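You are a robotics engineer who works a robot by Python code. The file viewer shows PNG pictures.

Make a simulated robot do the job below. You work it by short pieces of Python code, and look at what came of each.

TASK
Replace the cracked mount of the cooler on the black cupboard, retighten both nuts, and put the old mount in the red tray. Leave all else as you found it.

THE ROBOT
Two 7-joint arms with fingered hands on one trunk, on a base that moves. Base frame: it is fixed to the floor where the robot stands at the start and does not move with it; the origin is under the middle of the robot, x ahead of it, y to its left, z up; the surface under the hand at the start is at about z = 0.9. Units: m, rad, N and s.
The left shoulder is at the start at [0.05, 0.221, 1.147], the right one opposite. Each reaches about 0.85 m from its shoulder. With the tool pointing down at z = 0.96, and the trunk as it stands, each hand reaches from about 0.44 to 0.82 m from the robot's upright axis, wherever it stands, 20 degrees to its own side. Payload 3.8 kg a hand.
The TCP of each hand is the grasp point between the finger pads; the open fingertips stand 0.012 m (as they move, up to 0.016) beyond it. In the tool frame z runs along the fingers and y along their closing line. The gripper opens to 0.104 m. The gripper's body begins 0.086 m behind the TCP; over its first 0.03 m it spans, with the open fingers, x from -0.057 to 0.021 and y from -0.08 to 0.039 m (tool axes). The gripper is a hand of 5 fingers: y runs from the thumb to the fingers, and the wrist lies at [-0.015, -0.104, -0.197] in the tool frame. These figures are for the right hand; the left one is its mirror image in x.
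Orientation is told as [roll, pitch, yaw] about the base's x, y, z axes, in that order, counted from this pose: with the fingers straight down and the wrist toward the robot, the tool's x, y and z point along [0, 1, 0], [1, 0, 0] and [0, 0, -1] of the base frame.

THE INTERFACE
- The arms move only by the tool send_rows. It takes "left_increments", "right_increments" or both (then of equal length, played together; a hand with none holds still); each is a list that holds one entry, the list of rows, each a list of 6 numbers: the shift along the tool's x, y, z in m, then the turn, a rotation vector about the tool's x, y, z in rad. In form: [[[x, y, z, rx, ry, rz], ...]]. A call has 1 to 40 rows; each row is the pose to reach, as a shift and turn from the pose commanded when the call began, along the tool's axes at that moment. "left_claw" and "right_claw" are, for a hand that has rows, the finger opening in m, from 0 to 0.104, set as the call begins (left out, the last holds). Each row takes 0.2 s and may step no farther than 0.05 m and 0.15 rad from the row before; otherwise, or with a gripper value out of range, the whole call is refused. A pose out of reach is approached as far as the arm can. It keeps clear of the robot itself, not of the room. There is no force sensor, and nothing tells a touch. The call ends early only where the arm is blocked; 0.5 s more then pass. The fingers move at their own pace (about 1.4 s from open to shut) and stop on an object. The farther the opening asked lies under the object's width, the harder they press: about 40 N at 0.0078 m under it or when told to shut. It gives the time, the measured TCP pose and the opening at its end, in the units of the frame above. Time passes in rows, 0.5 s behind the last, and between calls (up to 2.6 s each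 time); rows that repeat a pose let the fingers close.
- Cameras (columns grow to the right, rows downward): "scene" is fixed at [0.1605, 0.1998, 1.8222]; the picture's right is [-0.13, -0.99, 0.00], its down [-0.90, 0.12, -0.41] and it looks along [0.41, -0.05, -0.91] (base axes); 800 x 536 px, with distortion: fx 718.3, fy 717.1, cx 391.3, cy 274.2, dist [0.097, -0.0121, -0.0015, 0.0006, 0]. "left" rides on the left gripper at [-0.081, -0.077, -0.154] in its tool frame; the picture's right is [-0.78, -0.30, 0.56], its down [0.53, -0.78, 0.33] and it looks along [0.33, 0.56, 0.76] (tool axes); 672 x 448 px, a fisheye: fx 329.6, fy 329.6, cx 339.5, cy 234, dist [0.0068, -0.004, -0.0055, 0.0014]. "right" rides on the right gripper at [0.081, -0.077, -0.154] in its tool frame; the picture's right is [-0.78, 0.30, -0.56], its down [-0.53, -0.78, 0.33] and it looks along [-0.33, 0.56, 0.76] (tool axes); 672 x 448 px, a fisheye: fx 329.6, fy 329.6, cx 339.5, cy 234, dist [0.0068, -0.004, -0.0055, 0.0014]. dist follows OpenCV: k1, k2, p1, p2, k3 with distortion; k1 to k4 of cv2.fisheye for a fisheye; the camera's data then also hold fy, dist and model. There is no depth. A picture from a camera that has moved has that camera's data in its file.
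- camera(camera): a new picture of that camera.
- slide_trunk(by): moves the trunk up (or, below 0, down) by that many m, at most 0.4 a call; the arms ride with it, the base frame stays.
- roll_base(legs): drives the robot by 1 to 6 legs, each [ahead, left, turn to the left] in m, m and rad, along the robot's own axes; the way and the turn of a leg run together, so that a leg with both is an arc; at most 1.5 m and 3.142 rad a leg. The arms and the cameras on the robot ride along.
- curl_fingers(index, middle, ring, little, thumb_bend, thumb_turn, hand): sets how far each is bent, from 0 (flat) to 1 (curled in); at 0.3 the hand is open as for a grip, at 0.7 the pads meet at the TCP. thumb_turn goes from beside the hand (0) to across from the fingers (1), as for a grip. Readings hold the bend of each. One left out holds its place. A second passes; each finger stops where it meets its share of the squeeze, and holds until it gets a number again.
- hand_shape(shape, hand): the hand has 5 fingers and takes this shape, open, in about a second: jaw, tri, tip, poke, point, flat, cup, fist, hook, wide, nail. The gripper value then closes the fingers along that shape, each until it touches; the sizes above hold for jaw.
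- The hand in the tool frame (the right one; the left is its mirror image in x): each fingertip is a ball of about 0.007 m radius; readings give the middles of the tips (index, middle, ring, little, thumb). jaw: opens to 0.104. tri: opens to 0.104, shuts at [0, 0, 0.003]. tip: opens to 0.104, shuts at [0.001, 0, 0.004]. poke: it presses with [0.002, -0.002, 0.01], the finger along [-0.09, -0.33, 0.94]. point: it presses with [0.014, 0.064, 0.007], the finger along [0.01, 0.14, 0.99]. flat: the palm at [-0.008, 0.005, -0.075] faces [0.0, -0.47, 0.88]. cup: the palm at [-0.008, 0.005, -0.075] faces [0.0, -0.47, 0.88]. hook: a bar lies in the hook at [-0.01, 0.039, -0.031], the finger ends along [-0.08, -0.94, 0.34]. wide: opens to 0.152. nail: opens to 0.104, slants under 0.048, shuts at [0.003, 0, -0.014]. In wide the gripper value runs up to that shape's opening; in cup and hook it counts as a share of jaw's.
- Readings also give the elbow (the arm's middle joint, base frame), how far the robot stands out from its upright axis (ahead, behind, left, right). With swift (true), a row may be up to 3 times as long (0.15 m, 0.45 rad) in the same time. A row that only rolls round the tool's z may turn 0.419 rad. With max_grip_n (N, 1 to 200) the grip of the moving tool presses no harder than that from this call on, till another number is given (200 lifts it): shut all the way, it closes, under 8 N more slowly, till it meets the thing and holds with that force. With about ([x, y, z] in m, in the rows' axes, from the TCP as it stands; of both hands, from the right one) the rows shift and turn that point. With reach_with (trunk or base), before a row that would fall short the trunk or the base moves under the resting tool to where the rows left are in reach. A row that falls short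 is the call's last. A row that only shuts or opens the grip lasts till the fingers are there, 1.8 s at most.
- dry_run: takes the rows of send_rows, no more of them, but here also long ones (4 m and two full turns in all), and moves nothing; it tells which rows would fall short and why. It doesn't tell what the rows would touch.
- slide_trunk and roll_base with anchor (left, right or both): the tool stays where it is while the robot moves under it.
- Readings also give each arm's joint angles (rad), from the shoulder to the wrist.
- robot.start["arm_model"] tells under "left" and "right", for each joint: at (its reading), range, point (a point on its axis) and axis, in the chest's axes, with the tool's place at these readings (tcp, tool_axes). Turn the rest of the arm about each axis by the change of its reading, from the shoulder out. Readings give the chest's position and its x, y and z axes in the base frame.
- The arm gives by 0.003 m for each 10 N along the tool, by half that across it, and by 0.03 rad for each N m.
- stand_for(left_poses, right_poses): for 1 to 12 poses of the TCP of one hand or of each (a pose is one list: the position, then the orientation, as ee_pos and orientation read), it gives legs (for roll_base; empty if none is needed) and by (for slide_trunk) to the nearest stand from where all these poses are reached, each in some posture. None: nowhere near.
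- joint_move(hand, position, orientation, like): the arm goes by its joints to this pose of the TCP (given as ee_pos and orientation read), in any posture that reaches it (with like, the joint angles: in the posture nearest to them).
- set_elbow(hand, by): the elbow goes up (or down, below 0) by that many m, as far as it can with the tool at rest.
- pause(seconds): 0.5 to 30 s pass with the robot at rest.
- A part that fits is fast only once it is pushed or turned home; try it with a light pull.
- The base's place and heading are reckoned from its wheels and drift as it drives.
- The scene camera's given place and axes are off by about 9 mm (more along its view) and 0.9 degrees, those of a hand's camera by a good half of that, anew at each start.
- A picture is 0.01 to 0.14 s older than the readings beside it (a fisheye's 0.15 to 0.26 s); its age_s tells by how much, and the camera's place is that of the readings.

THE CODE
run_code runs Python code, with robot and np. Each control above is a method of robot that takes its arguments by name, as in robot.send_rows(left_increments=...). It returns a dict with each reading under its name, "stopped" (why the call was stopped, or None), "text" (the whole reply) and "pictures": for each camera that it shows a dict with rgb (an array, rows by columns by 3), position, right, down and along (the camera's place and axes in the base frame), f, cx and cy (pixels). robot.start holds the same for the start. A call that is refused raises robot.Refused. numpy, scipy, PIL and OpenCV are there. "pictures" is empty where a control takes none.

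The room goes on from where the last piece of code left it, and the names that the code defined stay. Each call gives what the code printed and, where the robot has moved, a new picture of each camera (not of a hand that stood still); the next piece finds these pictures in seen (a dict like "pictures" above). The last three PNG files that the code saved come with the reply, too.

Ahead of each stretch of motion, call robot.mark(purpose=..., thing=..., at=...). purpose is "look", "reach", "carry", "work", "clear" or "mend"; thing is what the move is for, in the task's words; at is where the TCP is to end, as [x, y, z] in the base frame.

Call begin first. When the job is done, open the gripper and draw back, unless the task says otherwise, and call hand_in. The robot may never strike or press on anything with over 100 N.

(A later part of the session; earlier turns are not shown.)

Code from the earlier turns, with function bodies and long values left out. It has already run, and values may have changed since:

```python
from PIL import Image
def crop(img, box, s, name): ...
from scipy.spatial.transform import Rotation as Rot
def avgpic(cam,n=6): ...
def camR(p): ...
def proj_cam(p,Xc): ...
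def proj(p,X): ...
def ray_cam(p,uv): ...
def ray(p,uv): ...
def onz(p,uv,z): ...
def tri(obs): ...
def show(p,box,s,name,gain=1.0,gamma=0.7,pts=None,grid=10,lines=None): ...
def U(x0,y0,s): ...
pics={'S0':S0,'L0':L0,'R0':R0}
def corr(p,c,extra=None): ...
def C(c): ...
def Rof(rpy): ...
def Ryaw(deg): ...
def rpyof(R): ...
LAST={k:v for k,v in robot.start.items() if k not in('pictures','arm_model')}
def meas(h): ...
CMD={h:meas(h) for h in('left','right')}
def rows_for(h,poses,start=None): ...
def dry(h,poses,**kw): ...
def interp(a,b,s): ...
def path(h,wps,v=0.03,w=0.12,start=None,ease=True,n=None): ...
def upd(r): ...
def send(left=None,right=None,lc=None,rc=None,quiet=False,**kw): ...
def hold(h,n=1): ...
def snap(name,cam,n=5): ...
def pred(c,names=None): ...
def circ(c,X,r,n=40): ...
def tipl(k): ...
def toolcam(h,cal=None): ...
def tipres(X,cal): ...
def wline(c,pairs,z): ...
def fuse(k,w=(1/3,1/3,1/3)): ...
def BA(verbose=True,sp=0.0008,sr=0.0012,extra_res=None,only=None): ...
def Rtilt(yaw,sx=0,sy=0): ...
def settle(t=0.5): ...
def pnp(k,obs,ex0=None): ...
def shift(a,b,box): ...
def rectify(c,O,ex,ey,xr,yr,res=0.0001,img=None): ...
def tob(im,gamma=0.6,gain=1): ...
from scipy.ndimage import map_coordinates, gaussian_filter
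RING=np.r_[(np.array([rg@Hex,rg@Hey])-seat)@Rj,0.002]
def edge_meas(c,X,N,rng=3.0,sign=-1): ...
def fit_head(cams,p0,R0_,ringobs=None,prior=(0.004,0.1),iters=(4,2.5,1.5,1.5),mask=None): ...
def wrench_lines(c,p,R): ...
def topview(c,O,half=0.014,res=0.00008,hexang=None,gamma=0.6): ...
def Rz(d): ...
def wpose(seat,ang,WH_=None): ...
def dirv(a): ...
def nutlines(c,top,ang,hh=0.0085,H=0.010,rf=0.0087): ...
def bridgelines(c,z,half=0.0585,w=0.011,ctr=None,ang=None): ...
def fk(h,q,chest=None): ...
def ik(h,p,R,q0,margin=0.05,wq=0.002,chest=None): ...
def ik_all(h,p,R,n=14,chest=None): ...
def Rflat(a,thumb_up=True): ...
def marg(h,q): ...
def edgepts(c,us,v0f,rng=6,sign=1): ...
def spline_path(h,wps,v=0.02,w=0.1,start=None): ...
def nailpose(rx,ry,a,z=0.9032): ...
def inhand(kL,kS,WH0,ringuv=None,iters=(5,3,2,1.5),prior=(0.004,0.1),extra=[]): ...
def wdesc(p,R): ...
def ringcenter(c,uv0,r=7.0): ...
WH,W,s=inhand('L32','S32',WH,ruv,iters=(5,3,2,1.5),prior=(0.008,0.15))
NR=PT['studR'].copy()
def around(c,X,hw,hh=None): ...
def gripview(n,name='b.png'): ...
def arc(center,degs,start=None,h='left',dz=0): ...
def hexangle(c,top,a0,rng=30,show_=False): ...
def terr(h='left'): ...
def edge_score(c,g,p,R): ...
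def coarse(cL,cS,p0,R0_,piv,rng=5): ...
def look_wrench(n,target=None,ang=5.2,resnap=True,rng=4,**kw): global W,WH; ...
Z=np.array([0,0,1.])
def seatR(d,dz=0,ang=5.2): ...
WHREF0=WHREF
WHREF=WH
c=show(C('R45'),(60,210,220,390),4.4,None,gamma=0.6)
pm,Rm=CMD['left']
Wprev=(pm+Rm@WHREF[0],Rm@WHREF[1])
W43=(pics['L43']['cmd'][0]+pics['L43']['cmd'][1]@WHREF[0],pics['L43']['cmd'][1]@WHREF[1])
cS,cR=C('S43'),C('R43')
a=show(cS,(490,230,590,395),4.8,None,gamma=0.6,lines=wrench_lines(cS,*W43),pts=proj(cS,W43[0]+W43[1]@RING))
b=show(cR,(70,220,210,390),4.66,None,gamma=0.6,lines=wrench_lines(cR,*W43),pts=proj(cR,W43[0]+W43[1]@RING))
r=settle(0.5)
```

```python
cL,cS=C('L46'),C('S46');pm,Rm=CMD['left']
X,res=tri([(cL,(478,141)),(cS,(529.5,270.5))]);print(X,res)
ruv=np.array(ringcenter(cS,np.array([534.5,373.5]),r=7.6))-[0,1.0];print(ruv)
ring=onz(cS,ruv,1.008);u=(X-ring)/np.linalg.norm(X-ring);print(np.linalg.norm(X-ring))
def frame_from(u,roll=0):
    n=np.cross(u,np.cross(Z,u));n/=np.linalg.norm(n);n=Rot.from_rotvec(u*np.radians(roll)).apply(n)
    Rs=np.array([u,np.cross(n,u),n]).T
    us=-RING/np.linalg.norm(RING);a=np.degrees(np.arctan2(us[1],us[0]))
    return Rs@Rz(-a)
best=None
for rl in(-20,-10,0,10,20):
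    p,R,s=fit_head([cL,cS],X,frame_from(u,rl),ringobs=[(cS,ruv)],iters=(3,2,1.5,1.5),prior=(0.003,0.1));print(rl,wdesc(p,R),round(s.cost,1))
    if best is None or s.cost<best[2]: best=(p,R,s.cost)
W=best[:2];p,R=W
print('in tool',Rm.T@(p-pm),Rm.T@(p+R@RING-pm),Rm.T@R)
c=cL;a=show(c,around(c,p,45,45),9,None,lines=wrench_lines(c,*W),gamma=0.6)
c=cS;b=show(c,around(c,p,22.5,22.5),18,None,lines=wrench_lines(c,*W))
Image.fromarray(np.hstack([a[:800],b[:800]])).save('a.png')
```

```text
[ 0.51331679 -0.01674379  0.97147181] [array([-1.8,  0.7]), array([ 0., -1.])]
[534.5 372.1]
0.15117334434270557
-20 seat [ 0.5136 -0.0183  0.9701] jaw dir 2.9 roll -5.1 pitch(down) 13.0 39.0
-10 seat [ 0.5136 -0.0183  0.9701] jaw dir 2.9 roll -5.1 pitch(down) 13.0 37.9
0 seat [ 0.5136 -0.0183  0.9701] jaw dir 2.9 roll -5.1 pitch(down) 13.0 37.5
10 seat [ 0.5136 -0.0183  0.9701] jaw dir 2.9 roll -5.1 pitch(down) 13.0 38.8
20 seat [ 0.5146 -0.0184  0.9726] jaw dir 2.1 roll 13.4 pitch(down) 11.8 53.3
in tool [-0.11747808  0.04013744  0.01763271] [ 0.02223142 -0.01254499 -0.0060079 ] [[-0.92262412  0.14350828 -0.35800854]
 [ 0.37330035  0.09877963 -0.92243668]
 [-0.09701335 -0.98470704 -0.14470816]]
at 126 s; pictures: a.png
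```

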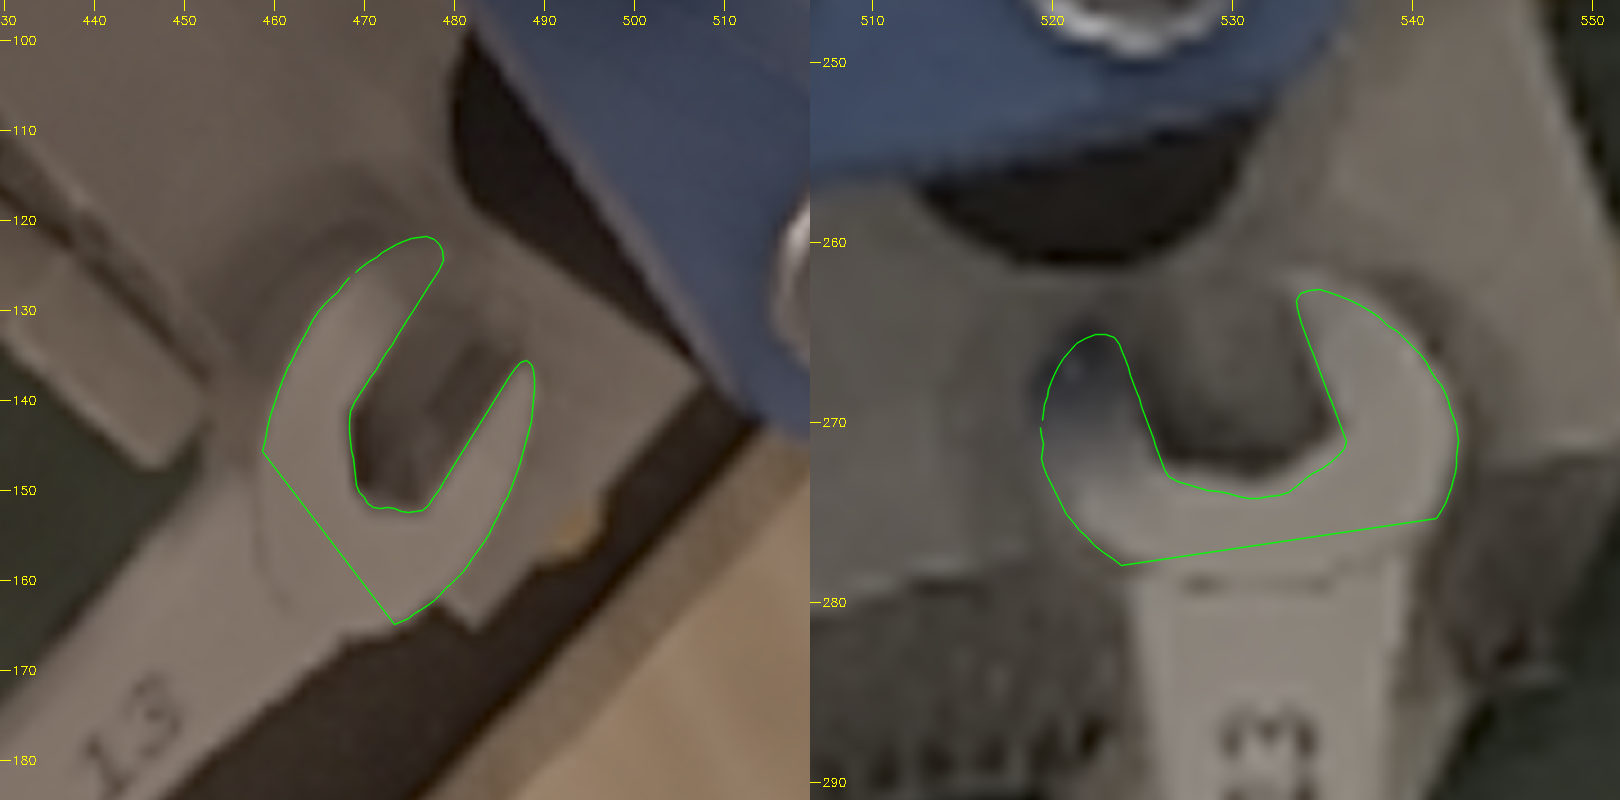

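```python
tipc=W[0]+W[1]@np.array([0.008,0,-0.005])
Rw=Rz(2.9)@Rot.from_rotvec([0,np.radians(5),0]).as_matrix()
pw=tipc-Rw@np.array([0.008,0,-0.005])
Rn=Rw@WHREF0[1].T
gp_w=W[1].T@(pm+Rm@np.array([0,-0.001,-0.001])-W[0])   # grip point in spanner frame
pn=pw+Rw@gp_w-Rn@np.array([0,-0.001,-0.001])
print(pn,pw,Rn.T@(pw-pn),np.degrees(Rot.from_matrix(Rn@Rm.T).as_rotvec()))
ps=path('left',[(pn,Rn)],v=0.005,w=0.06);print(len(ps),dry('left',ps)['text'])
robot.mark(purpose='mend',thing='spanner: line the hand up with its shank',at=[float(x) for x in pn])
r=send(left=ps);r=settle(0.5);print(r['left_fingertips'],r['left_bend'],r['left_grip_width'])
WHREF=WHREF0
look_wrench(47,ang=5.2,rng=6);gripview(47)
c=C('L47');a=show(c,around(c,W[0],45,45),9,None,lines=wrench_lines(c,*W),gamma=0.6)
c=C('S47');b=show(c,around(c,W[0],22.5,22.5),18,None,lines=wrench_lines(c,*W))
Image.fromarray(np.hstack([a[:800],b[:800]])).save('a.png')
```

```text
[0.38938757 0.00566408 0.9770715 ] [ 0.51260827 -0.01845891  0.96898152] [-0.12578905  0.00219271  0.00173642] [ 4.09517709  9.66157461 -5.48382511]
6 every row is in reach
left fingertips at the last pose, as now bent (base frame): [[0.391, 0.003, 0.967], [0.378, 0.006, 0.972], [0.377, 0.073, 0.993], [0.367, 0.08, 0.995], [0.39, 0.003, 0.987]]
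t=127.4 left cmd [0.3894 0.0057 0.9771] [18.1 81.6 97.5] err mm [1.1 0.6 0.9] deg [ 0.06 -0.13  0.07] grip 0.0023
[[-0.0035, 0.0097, 0.0047], [0.011, 0.0066, 0.0024], [0.025, -0.0046, -0.0643], [0.0355, -0.0054, -0.0703], [-0.0012, -0.0089, 0.0025]] [0.66, 0.7, 1.0, 1.0, 0.69, 1.0] 0.0028
seat [ 0.5118 -0.0176  0.9707] jaw dir 2.7 roll -0.7 pitch(down) 5.1 in tool [-0.1247  0.0006  0.0008] score 1.9 cost 23.7 ring in tool [ 0.0261 -0.0073 -0.0043] res [ 0.  -0.2]
at 128 s; pictures: scene, left, b.png, a.png
```

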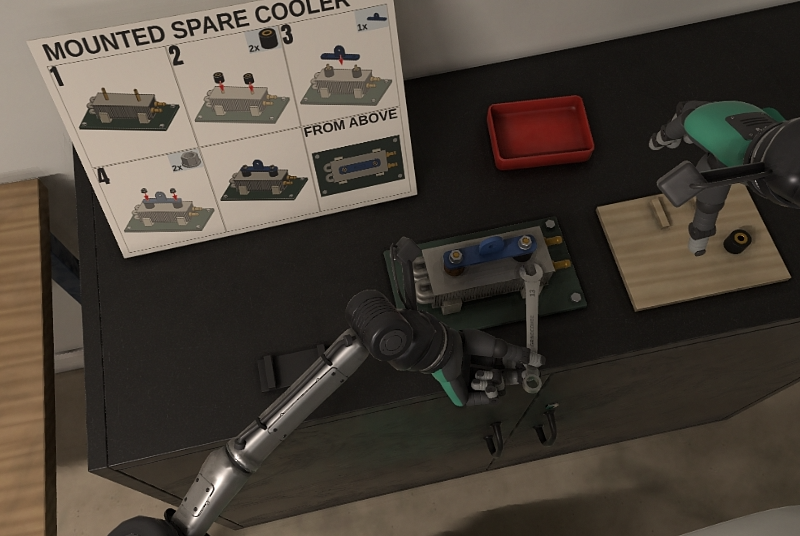

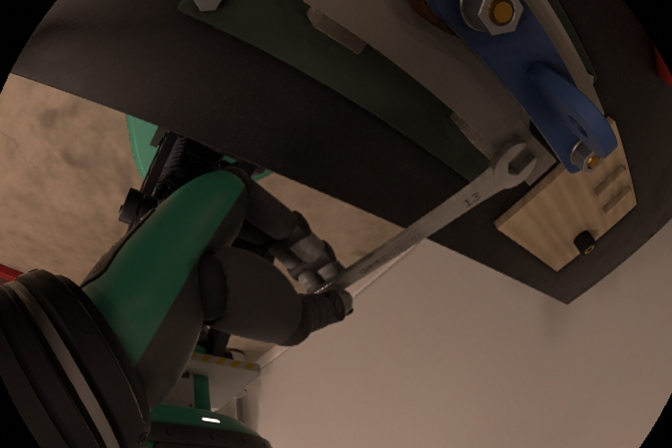

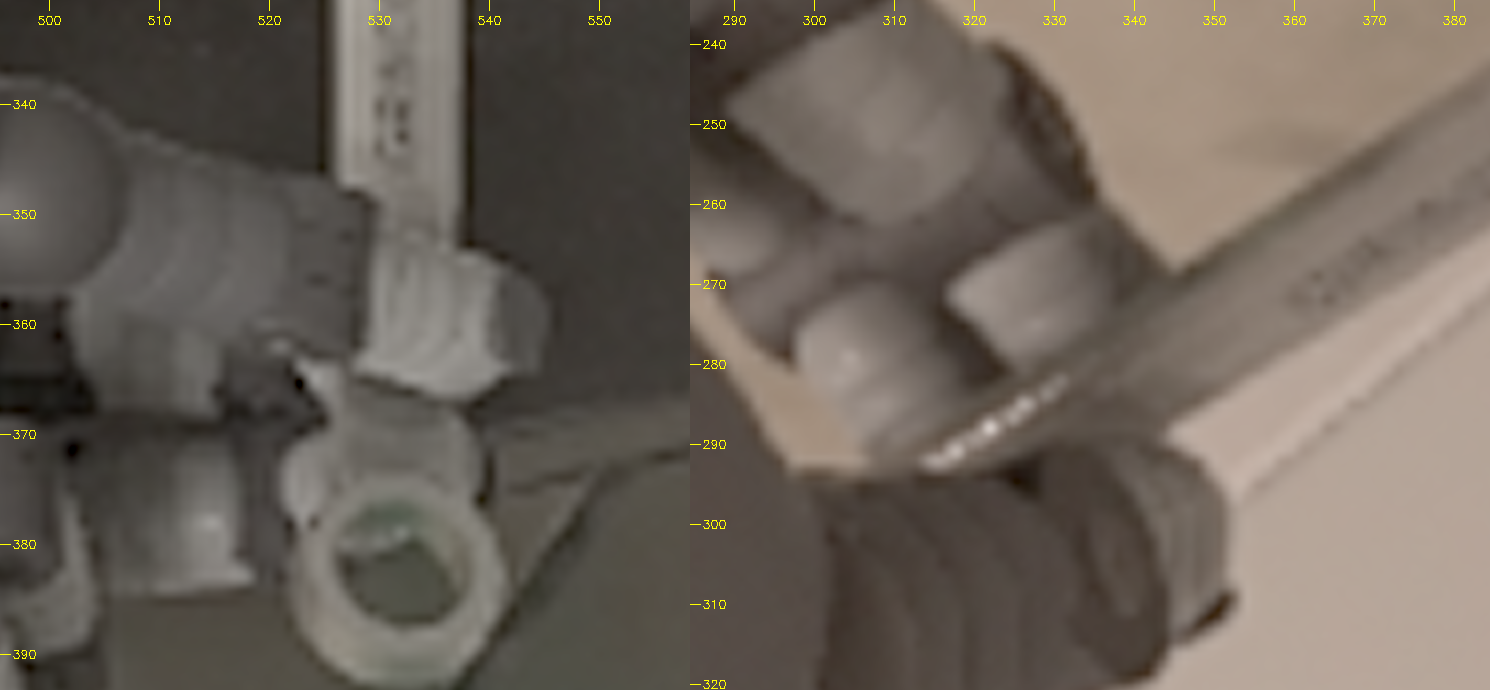

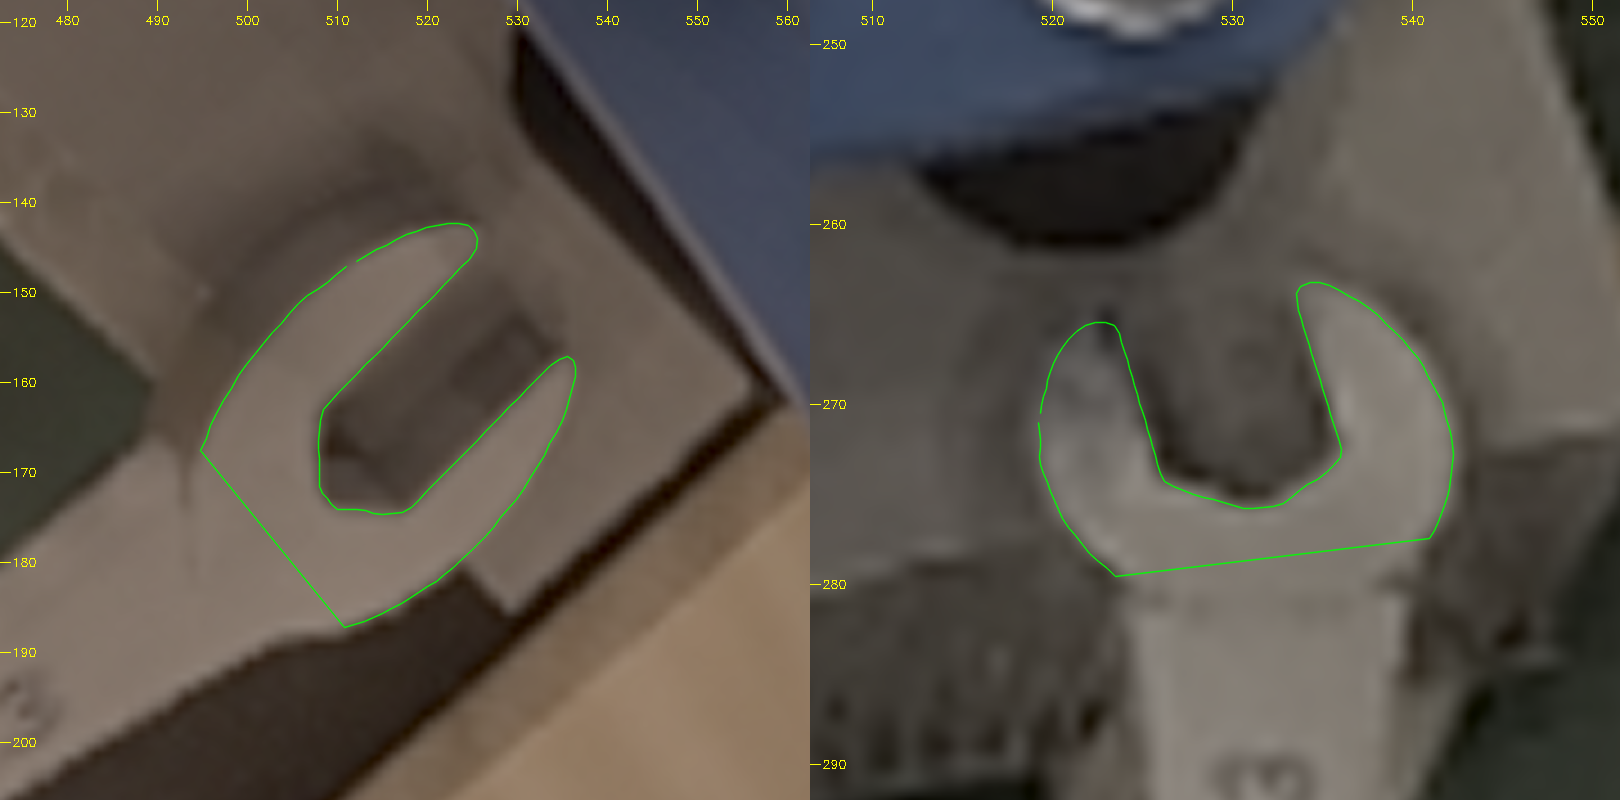

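```python
ims=[]
for k in('L28','L29','L33','L47'):
    c=C(k);p,R=pics[k]['cmd'];t=pics[k]['tips'][[0,1,4]]
    ims.append(show(c,(265,205,375,325),4.4,None,gamma=0.5,pts=proj(c,p+t@R.T)))
Image.fromarray(np.hstack(ims)).save('a.png')
snap('R47','right',5);fuse('R47');c=C('R47');pm,Rm=CMD['left']
a=show(c,around(c,pm,40,40),9,None,gamma=0.5,pts=proj(c,pm+pics['L47']['tips'][[0,1,4]]@Rm.T))
c=C('S47');b=show(c,around(c,pm+[0,0.02,0],50,40),9,None,gamma=0.5,pts=proj(c,pm+pics['L47']['tips'][[0,1,4]]@Rm.T))
Image.fromarray(np.hstack([a[:700],b[:700]])).save('b.png')
```

```text
at 128 s; pictures: a.png, b.png
```

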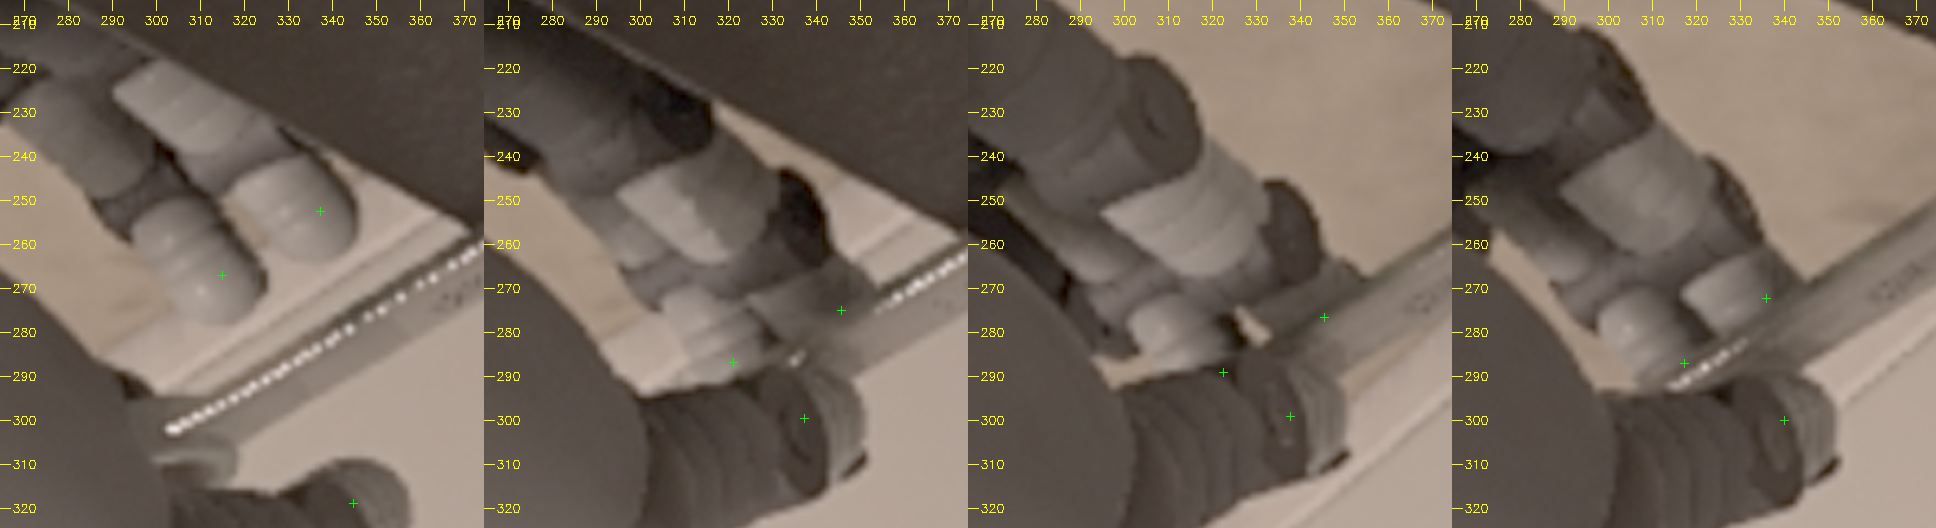

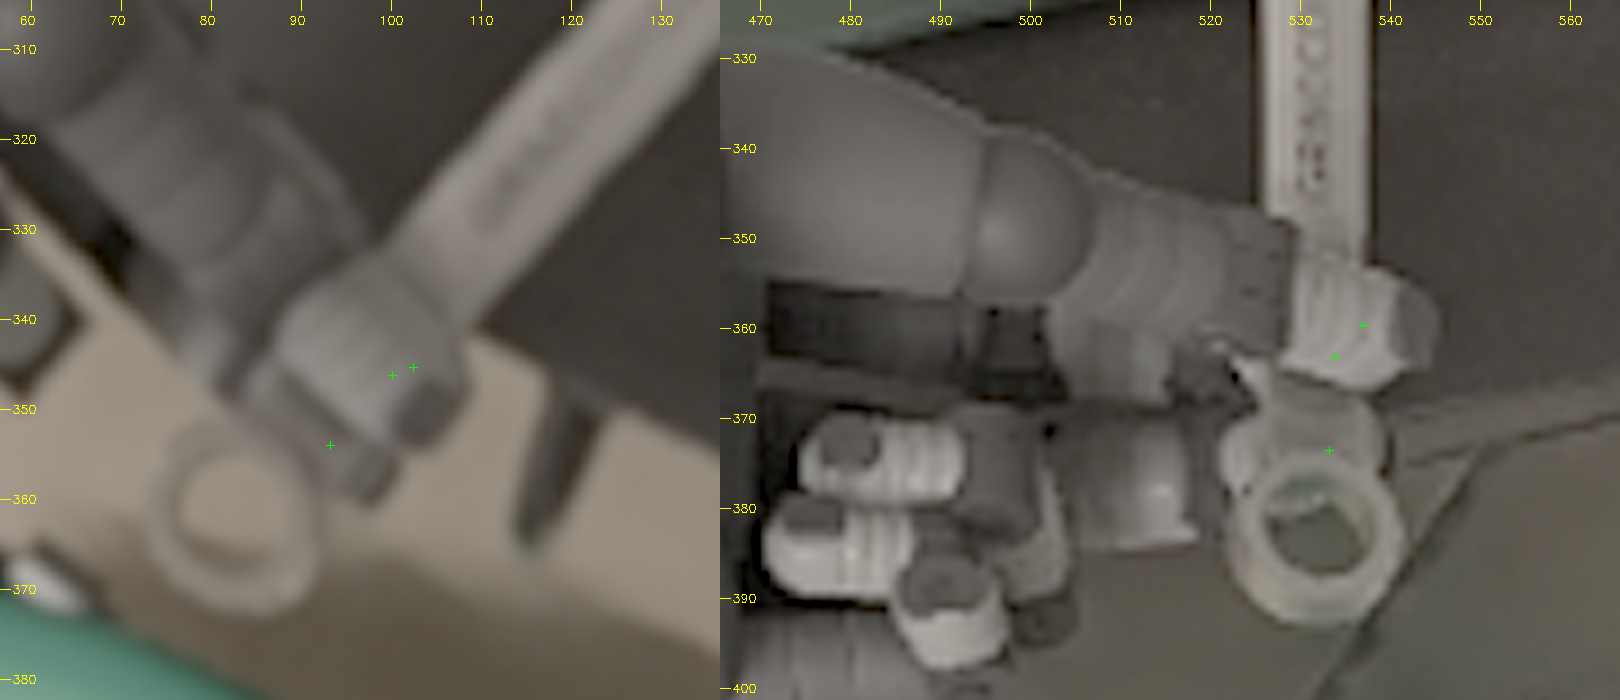

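```python
r=send(left=hold('left',2),lc=0.008);print(r['left_fingertips'],r['left_bend'])
look_wrench(48,ang=5.2,rng=3);gripview(48)
```

```text
t=129.1 left cmd [0.3894 0.0057 0.9771] [18.1 81.6 97.5] err mm [1.  0.5 0.9] deg [ 0.06 -0.13  0.13] grip 0.0079
[[-0.0087, 0.0109, 0.0036], [0.0091, 0.0111, 0.0032], [0.0256, -0.0068, -0.0554], [0.0357, -0.0085, -0.0623], [0.0003, -0.0115, 0.0028]] [0.66, 0.67, 0.95, 0.96, 0.67, 1.0]
seat [ 0.5132 -0.0177  0.9703] jaw dir 2.6 roll -2.2 pitch(down) 3.8 in tool [-0.1261  0.001   0.0007] score 1.84 cost 37.2 ring in tool [ 0.0249 -0.0035 -0.0043] res [ 0.  -0.1]
at 129 s; pictures: scene, left, b.png
```

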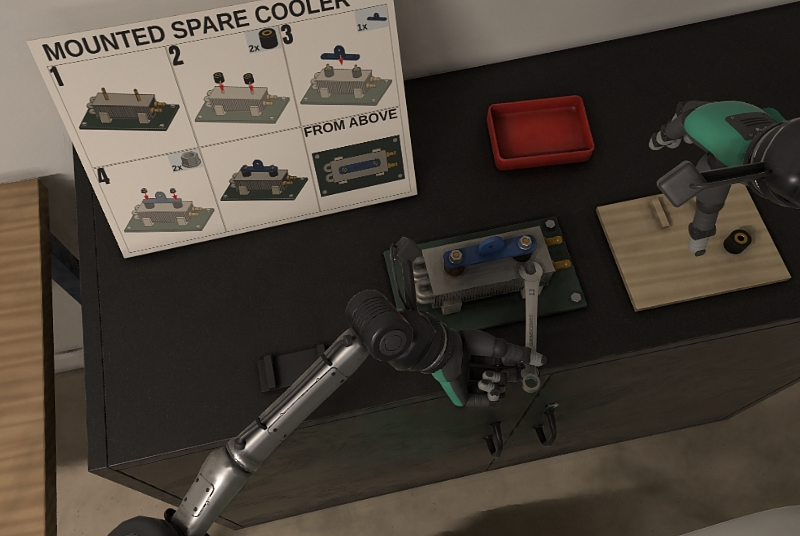

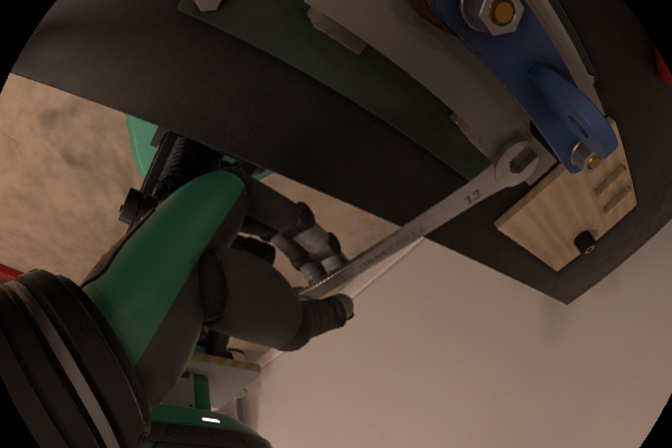

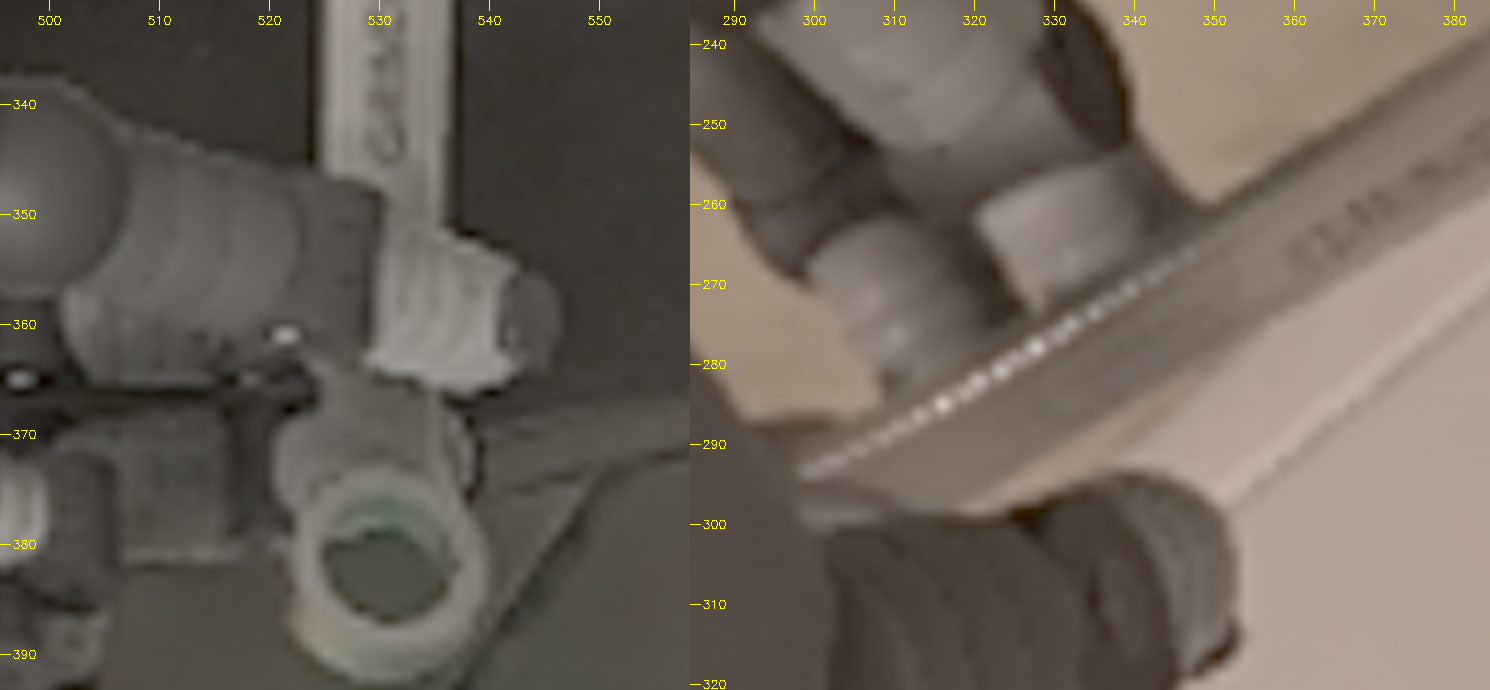

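```python
r=send(left=hold('left',3),lc=0.0005,max_grip_n=16);print(r['left_fingertips'],r['left_bend'])
look_wrench(49,ang=5.2,rng=3);gripview(49)
```

```text
t=130.4 left cmd [0.3894 0.0057 0.9771] [18.1 81.6 97.5] err mm [1.  0.5 0.9] deg [-0.01 -0.1   0.07] grip 0.0001
[[-0.0097, 0.0066, 0.0034], [0.009, 0.0068, 0.0022], [0.0247, -0.0075, -0.0612], [0.0358, -0.007, -0.0671], [0.0008, -0.0068, 0.0032]] [0.69, 0.7, 0.99, 1.0, 0.7, 1.0]
seat [ 0.5131 -0.0215  0.9707] jaw dir 1.1 roll -1.0 pitch(down) 4.8 in tool [-0.1267  0.      0.0044] score 1.89 cost 29.7 ring in tool [ 0.024  -0.0066 -0.0048] res [ 0.1 -0.2]
at 130 s; pictures: scene, left, b.png
```

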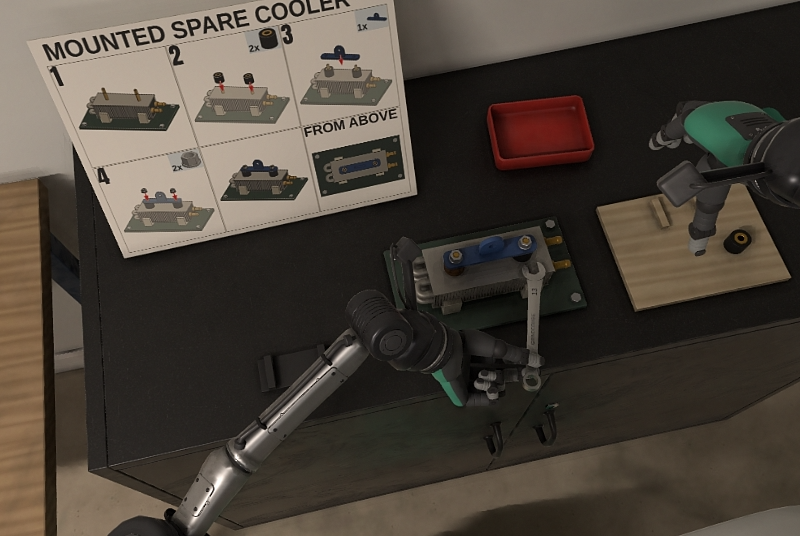

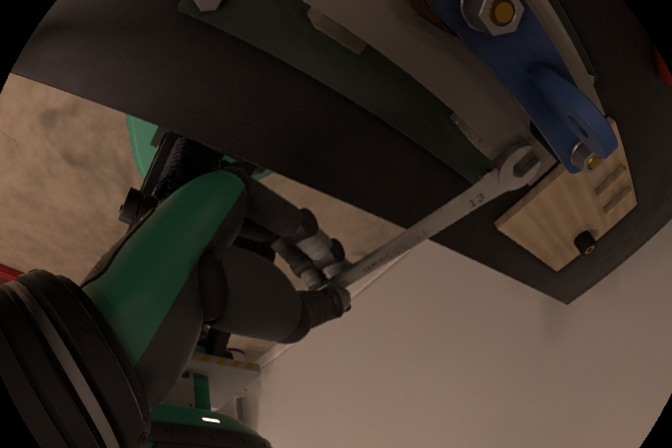

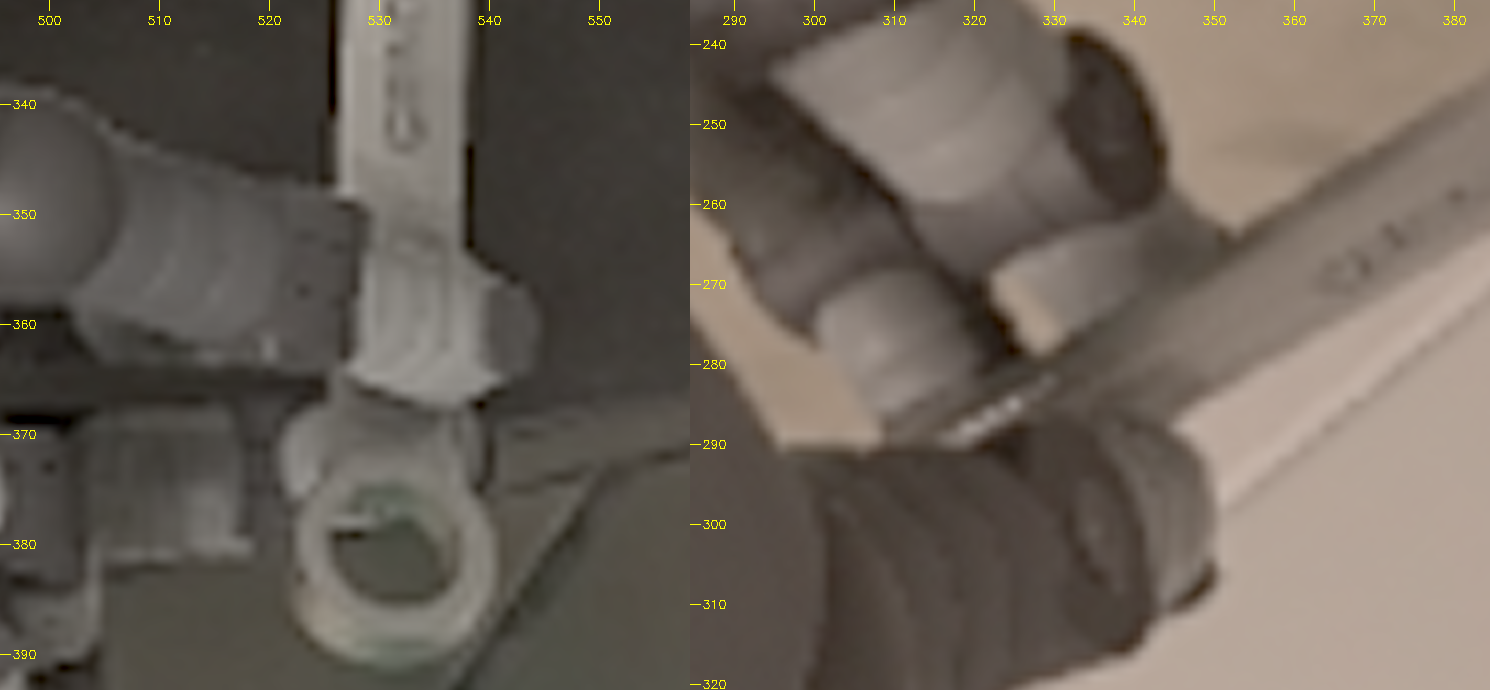

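```python
p0,R0_=CMD['left']
tg=wpose(seatR(0.026,0.002),5.2)
mid=wpose(seatR(0.030,-0.012)-0.004*dirv(95.2),3)
ps=spline_path('left',[mid,tg],v=0.007,w=0.04)
robot.mark(purpose='carry',thing='spanner to the right nut',at=[float(x) for x in tg[0]])
r=send(left=ps);r=settle(0.7);print(r['left_fingertips'],r['left_bend'])
WHREF=WH
look_wrench(50,target=NR,ang=5.2,rng=4);gripview(50)
```

```text
t=132.3 left cmd [0.3901 0.004  0.9974] [-14.5  81.   69.3] err mm [ 0.6 -0.3  1.2] deg [-0.11  0.14 -0.23] grip 0.0001
[[-0.0085, 0.0067, 0.0053], [0.0075, 0.0062, 0.003], [0.0255, -0.0033, -0.0657], [0.0371, -0.0041, -0.0714], [-0.0017, -0.0072, 0.0027]] [0.68, 0.71, 1.0, 1.0, 0.7, 1.0]
seat [ 0.5129 -0.017   0.9925] jaw dir 3.1 roll -19.5 pitch(down) 7.6 in tool [-0.1242  0.0086  0.0087] score 1.27 cost 79.0 ring in tool [ 0.0239 -0.0172 -0.0082] res [0. 0.]
seat rel nut: along -28.8 lateral(left) -2.5 up -8.2 mm
at 133 s; pictures: scene, left, a.png, b.png
```

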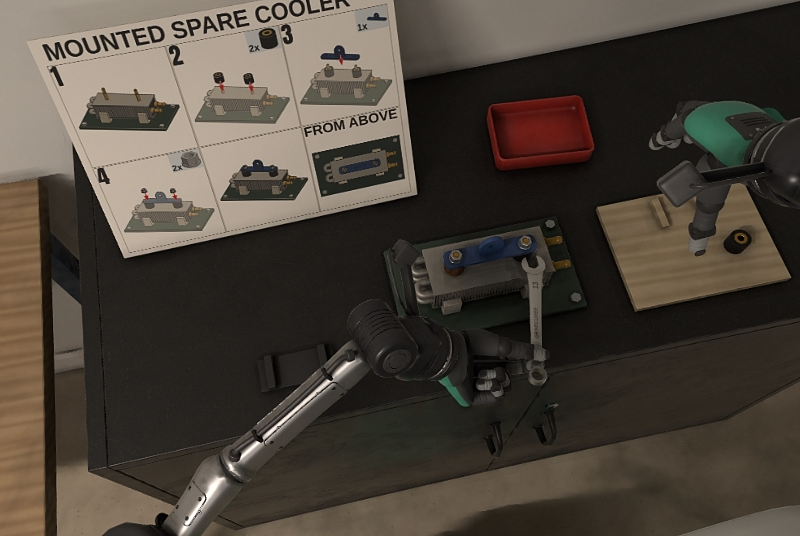

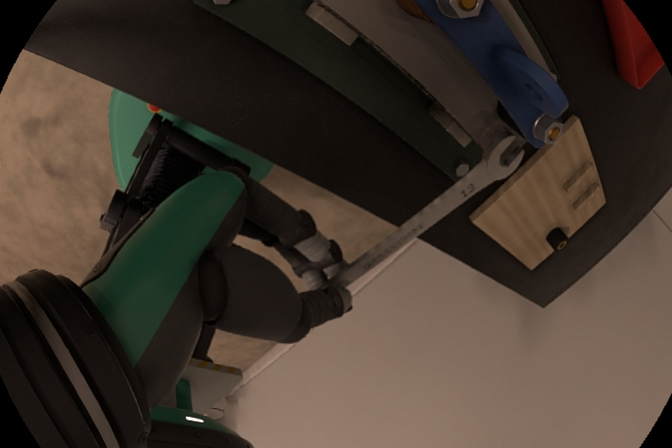

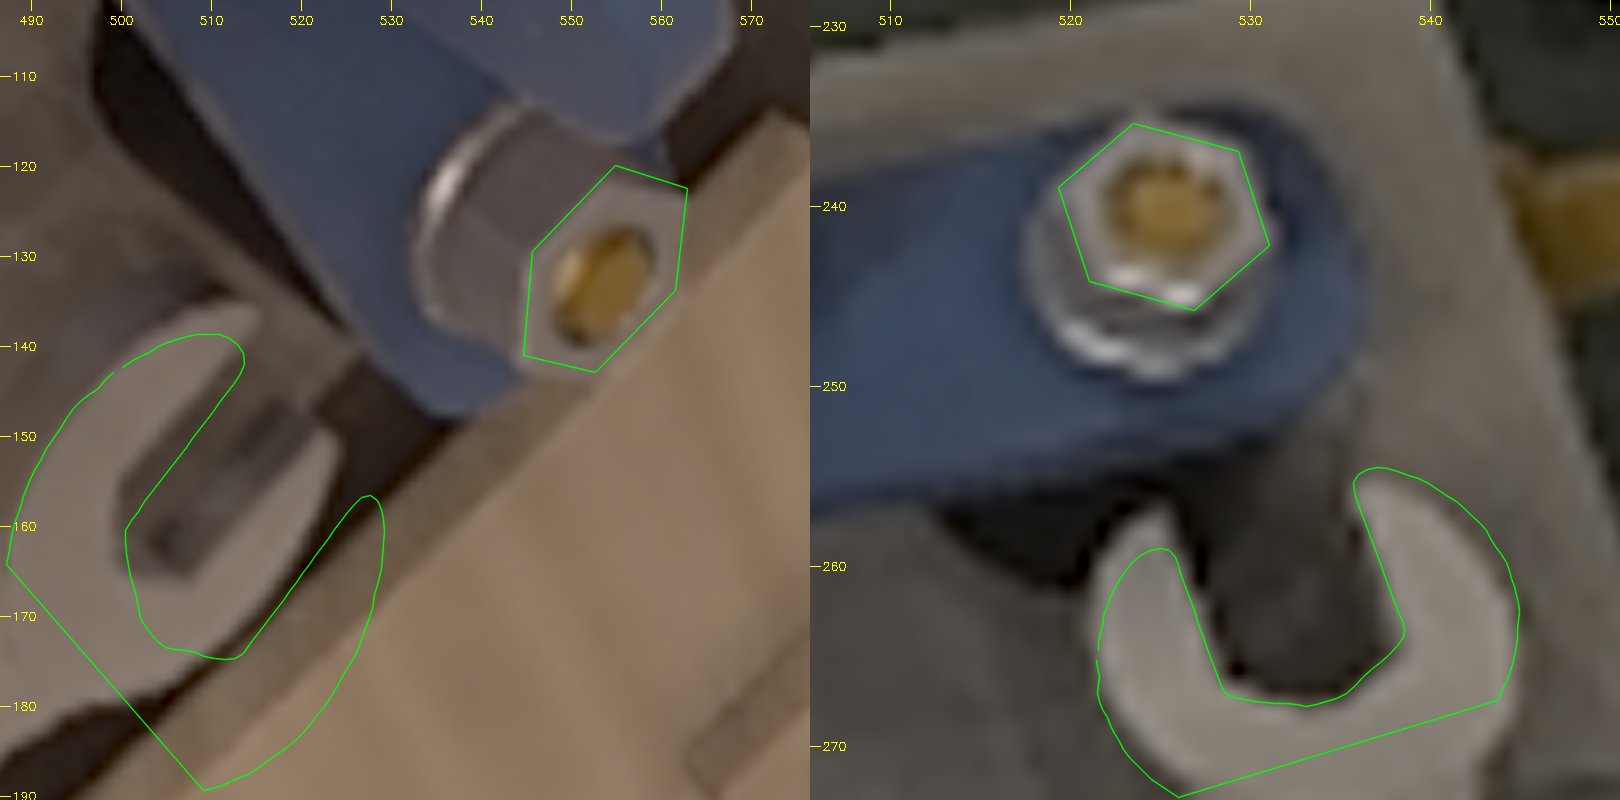

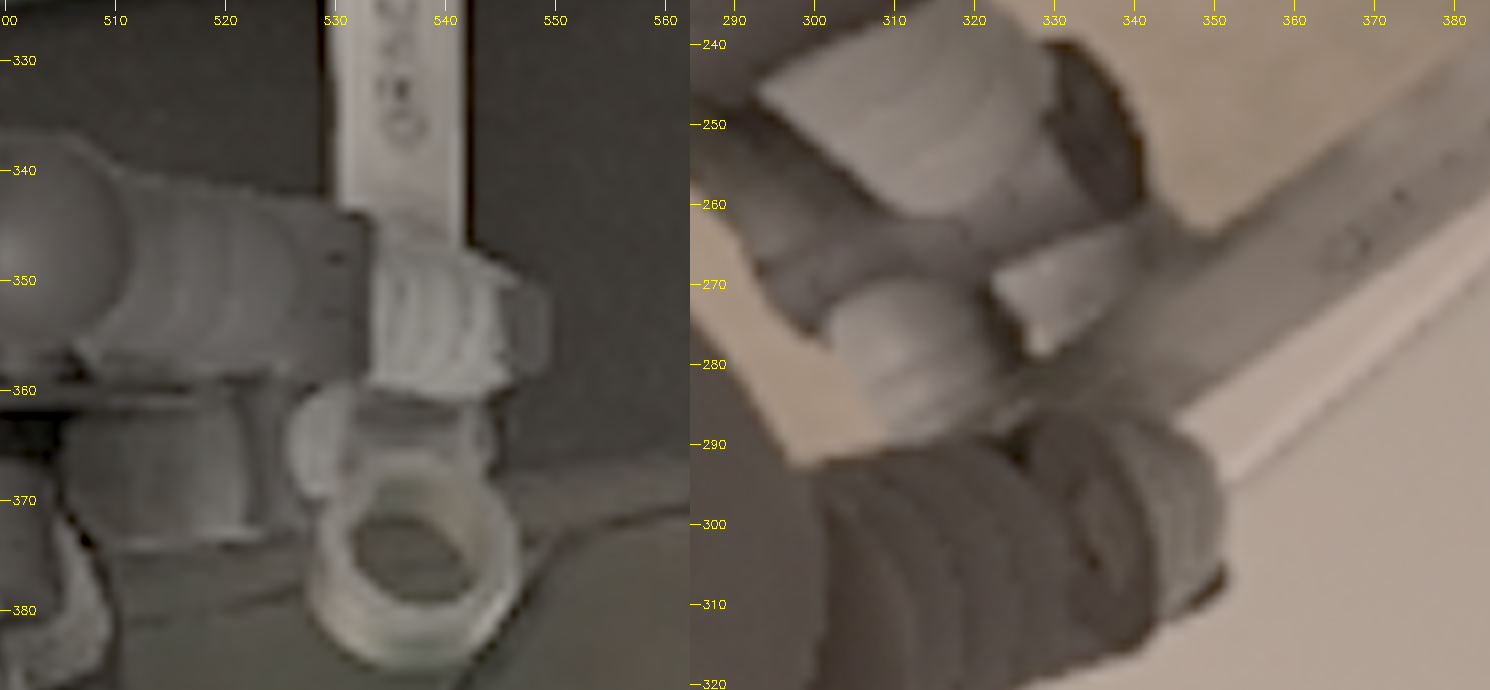

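```python
def coarse(cL,cS,p0,R0_,piv,rng=5,prng=None):
    gL=gaussian_filter(cL['f32'].mean(2),0.7);gS=gaussian_filter(cS['f32'].mean(2),0.5)
    sl=lambda c:{k:v for k,v in c.items() if k not in('rgb','f32')};a,b=sl(cL),sl(cS)
    u=(p0-piv)/np.linalg.norm(p0-piv);v=np.cross([0,0,1],u);v/=np.linalg.norm(v);res=[]
    def mk(yw,pt,rl,dl):
        Q=Rz(yw)@Rot.from_rotvec(v*np.radians(pt)).as_matrix();Qr=Rot.from_rotvec(Q@u*np.radians(rl)).as_matrix()
        pc=piv+Q@(p0-piv)+dl*(Q@u)
        return pc,Qr@Q@R0_
    sc2=lambda p,R:(lambda x,y:x+y+min(x,y))(edge_score(a,gL,p,R),edge_score(b,gS,p,R))
    prng=prng or 2*rng+1
    for yw in np.arange(-rng,rng+.1,0.45):
        for pt in np.arange(-prng,prng+.1,0.45):
            for dl in(-0.0013,0,0.0013):
                res.append((sc2(*mk(yw,pt,0,dl)),yw,pt,dl))
    res.sort(reverse=True);out=[]
    from scipy.optimize import minimize
    for sc,yw,pt,dl in res[:6]:
        f=lambda x:-sc2(*mk(x[0],x[1],x[2]*8,x[3]*0.002))
        x0=np.array([yw,pt,0,dl/0.002]);m=minimize(f,x0,method='Nelder-Mead',options=dict(initial_simplex=np.vstack([x0,x0+0.3*np.eye(4)]),xatol=0.02,fatol=1e-3))
        out.append((m.fun,m.x))
    fb,x=min(out,key=lambda t:t[0]);return mk(x[0],x[1],x[2]*8,x[3]*0.002)+(-fb,)
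look_wrench(50,target=NR,ang=5.2,rng=4,resnap=False)
```

```text
seat [ 0.515  -0.0185  0.9867] jaw dir 3.6 roll 0.9 pitch(down) 6.9 in tool [-0.1262  0.0142  0.0108] score 2.94 cost 28.1 ring in tool [ 0.0222 -0.0095 -0.0055] res [ 0.  -0.3]
seat rel nut: along -26.8 lateral(left) -4.1 up -14.0 mm
at 133 s; pictures: a.png
```

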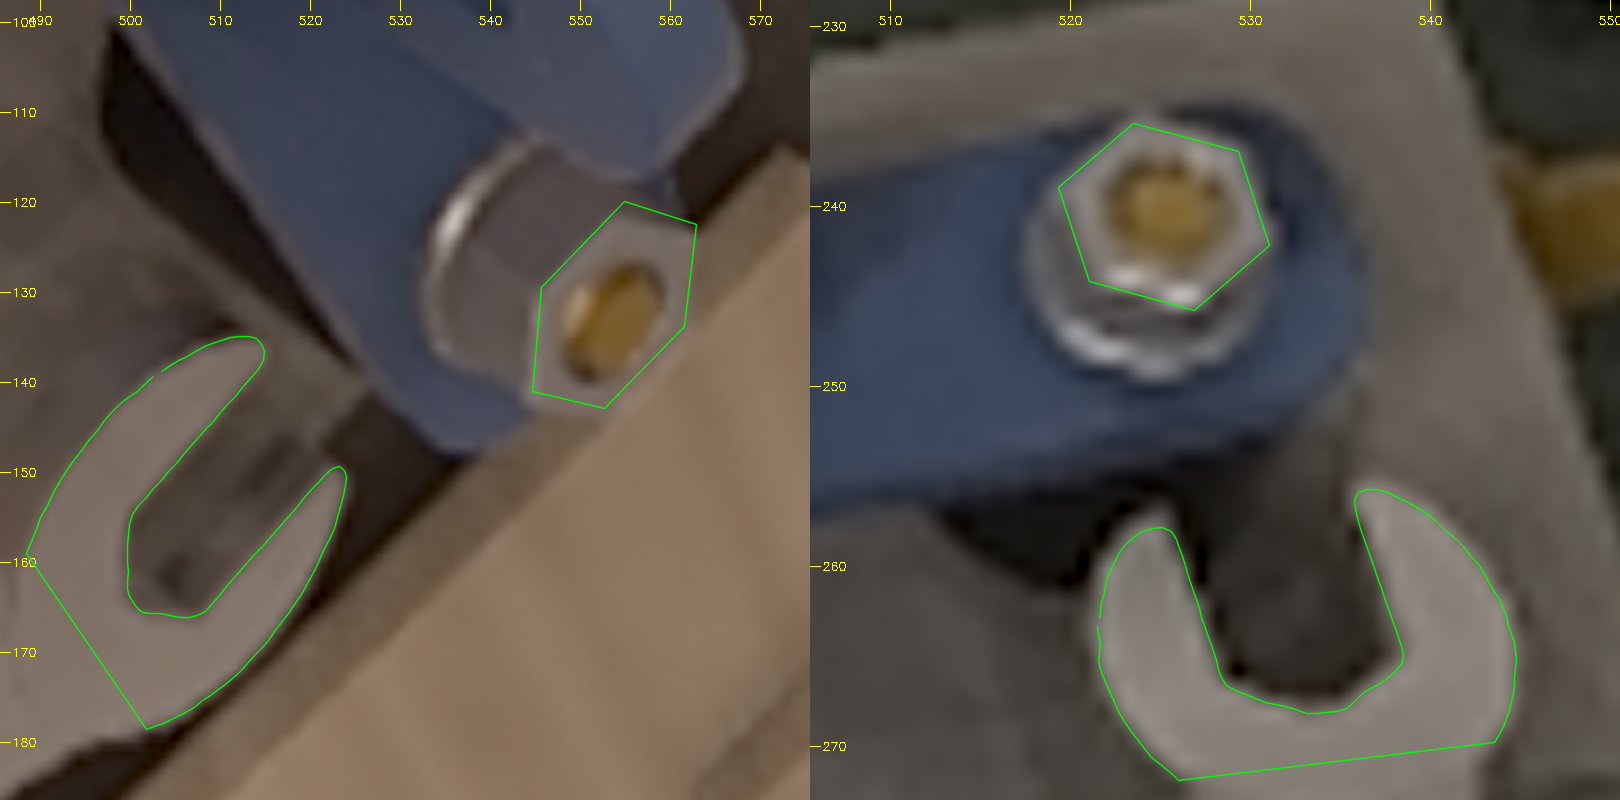

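```python
tg=wpose(seatR(0.020,0.002),5.2)
ps=spline_path('left',[wpose(seatR(0.026,0.001),5.2),tg],v=0.005,w=0.035)
print(len(ps))
r=send(left=ps);r=settle(0.6);print(r['left_fingertips'],r['left_bend'])
WHREF=WH
look_wrench(51,target=NR,ang=5.2,rng=3);gripview(51)
```

```text
7
t=134.6 left cmd [0.3955 0.0049 0.9972] [-51.8  78.5  34.4] err mm [0.3 0.5 0.6] deg [ 0.12  0.09 -0.19] grip 0.0001
[[-0.0085, 0.0067, 0.0053], [0.0097, 0.0061, 0.0029], [0.0255, -0.0033, -0.0657], [0.0371, -0.0041, -0.0714], [0.0001, -0.0075, 0.0034]] [0.68, 0.7, 1.0, 1.0, 0.7, 1.0]
seat [ 0.5207 -0.0115  1.0042] jaw dir 6.3 roll -1.1 pitch(down) -2.0 in tool [-0.1256  0.0119  0.0083] score 2.27 cost 35.8 ring in tool [ 0.0238 -0.0069 -0.0045] res [-0.  -0.2]
seat rel nut: along -20.5 lateral(left) 2.3 up 3.5 mm
at 135 s; pictures: scene, left, a.png, b.png
```

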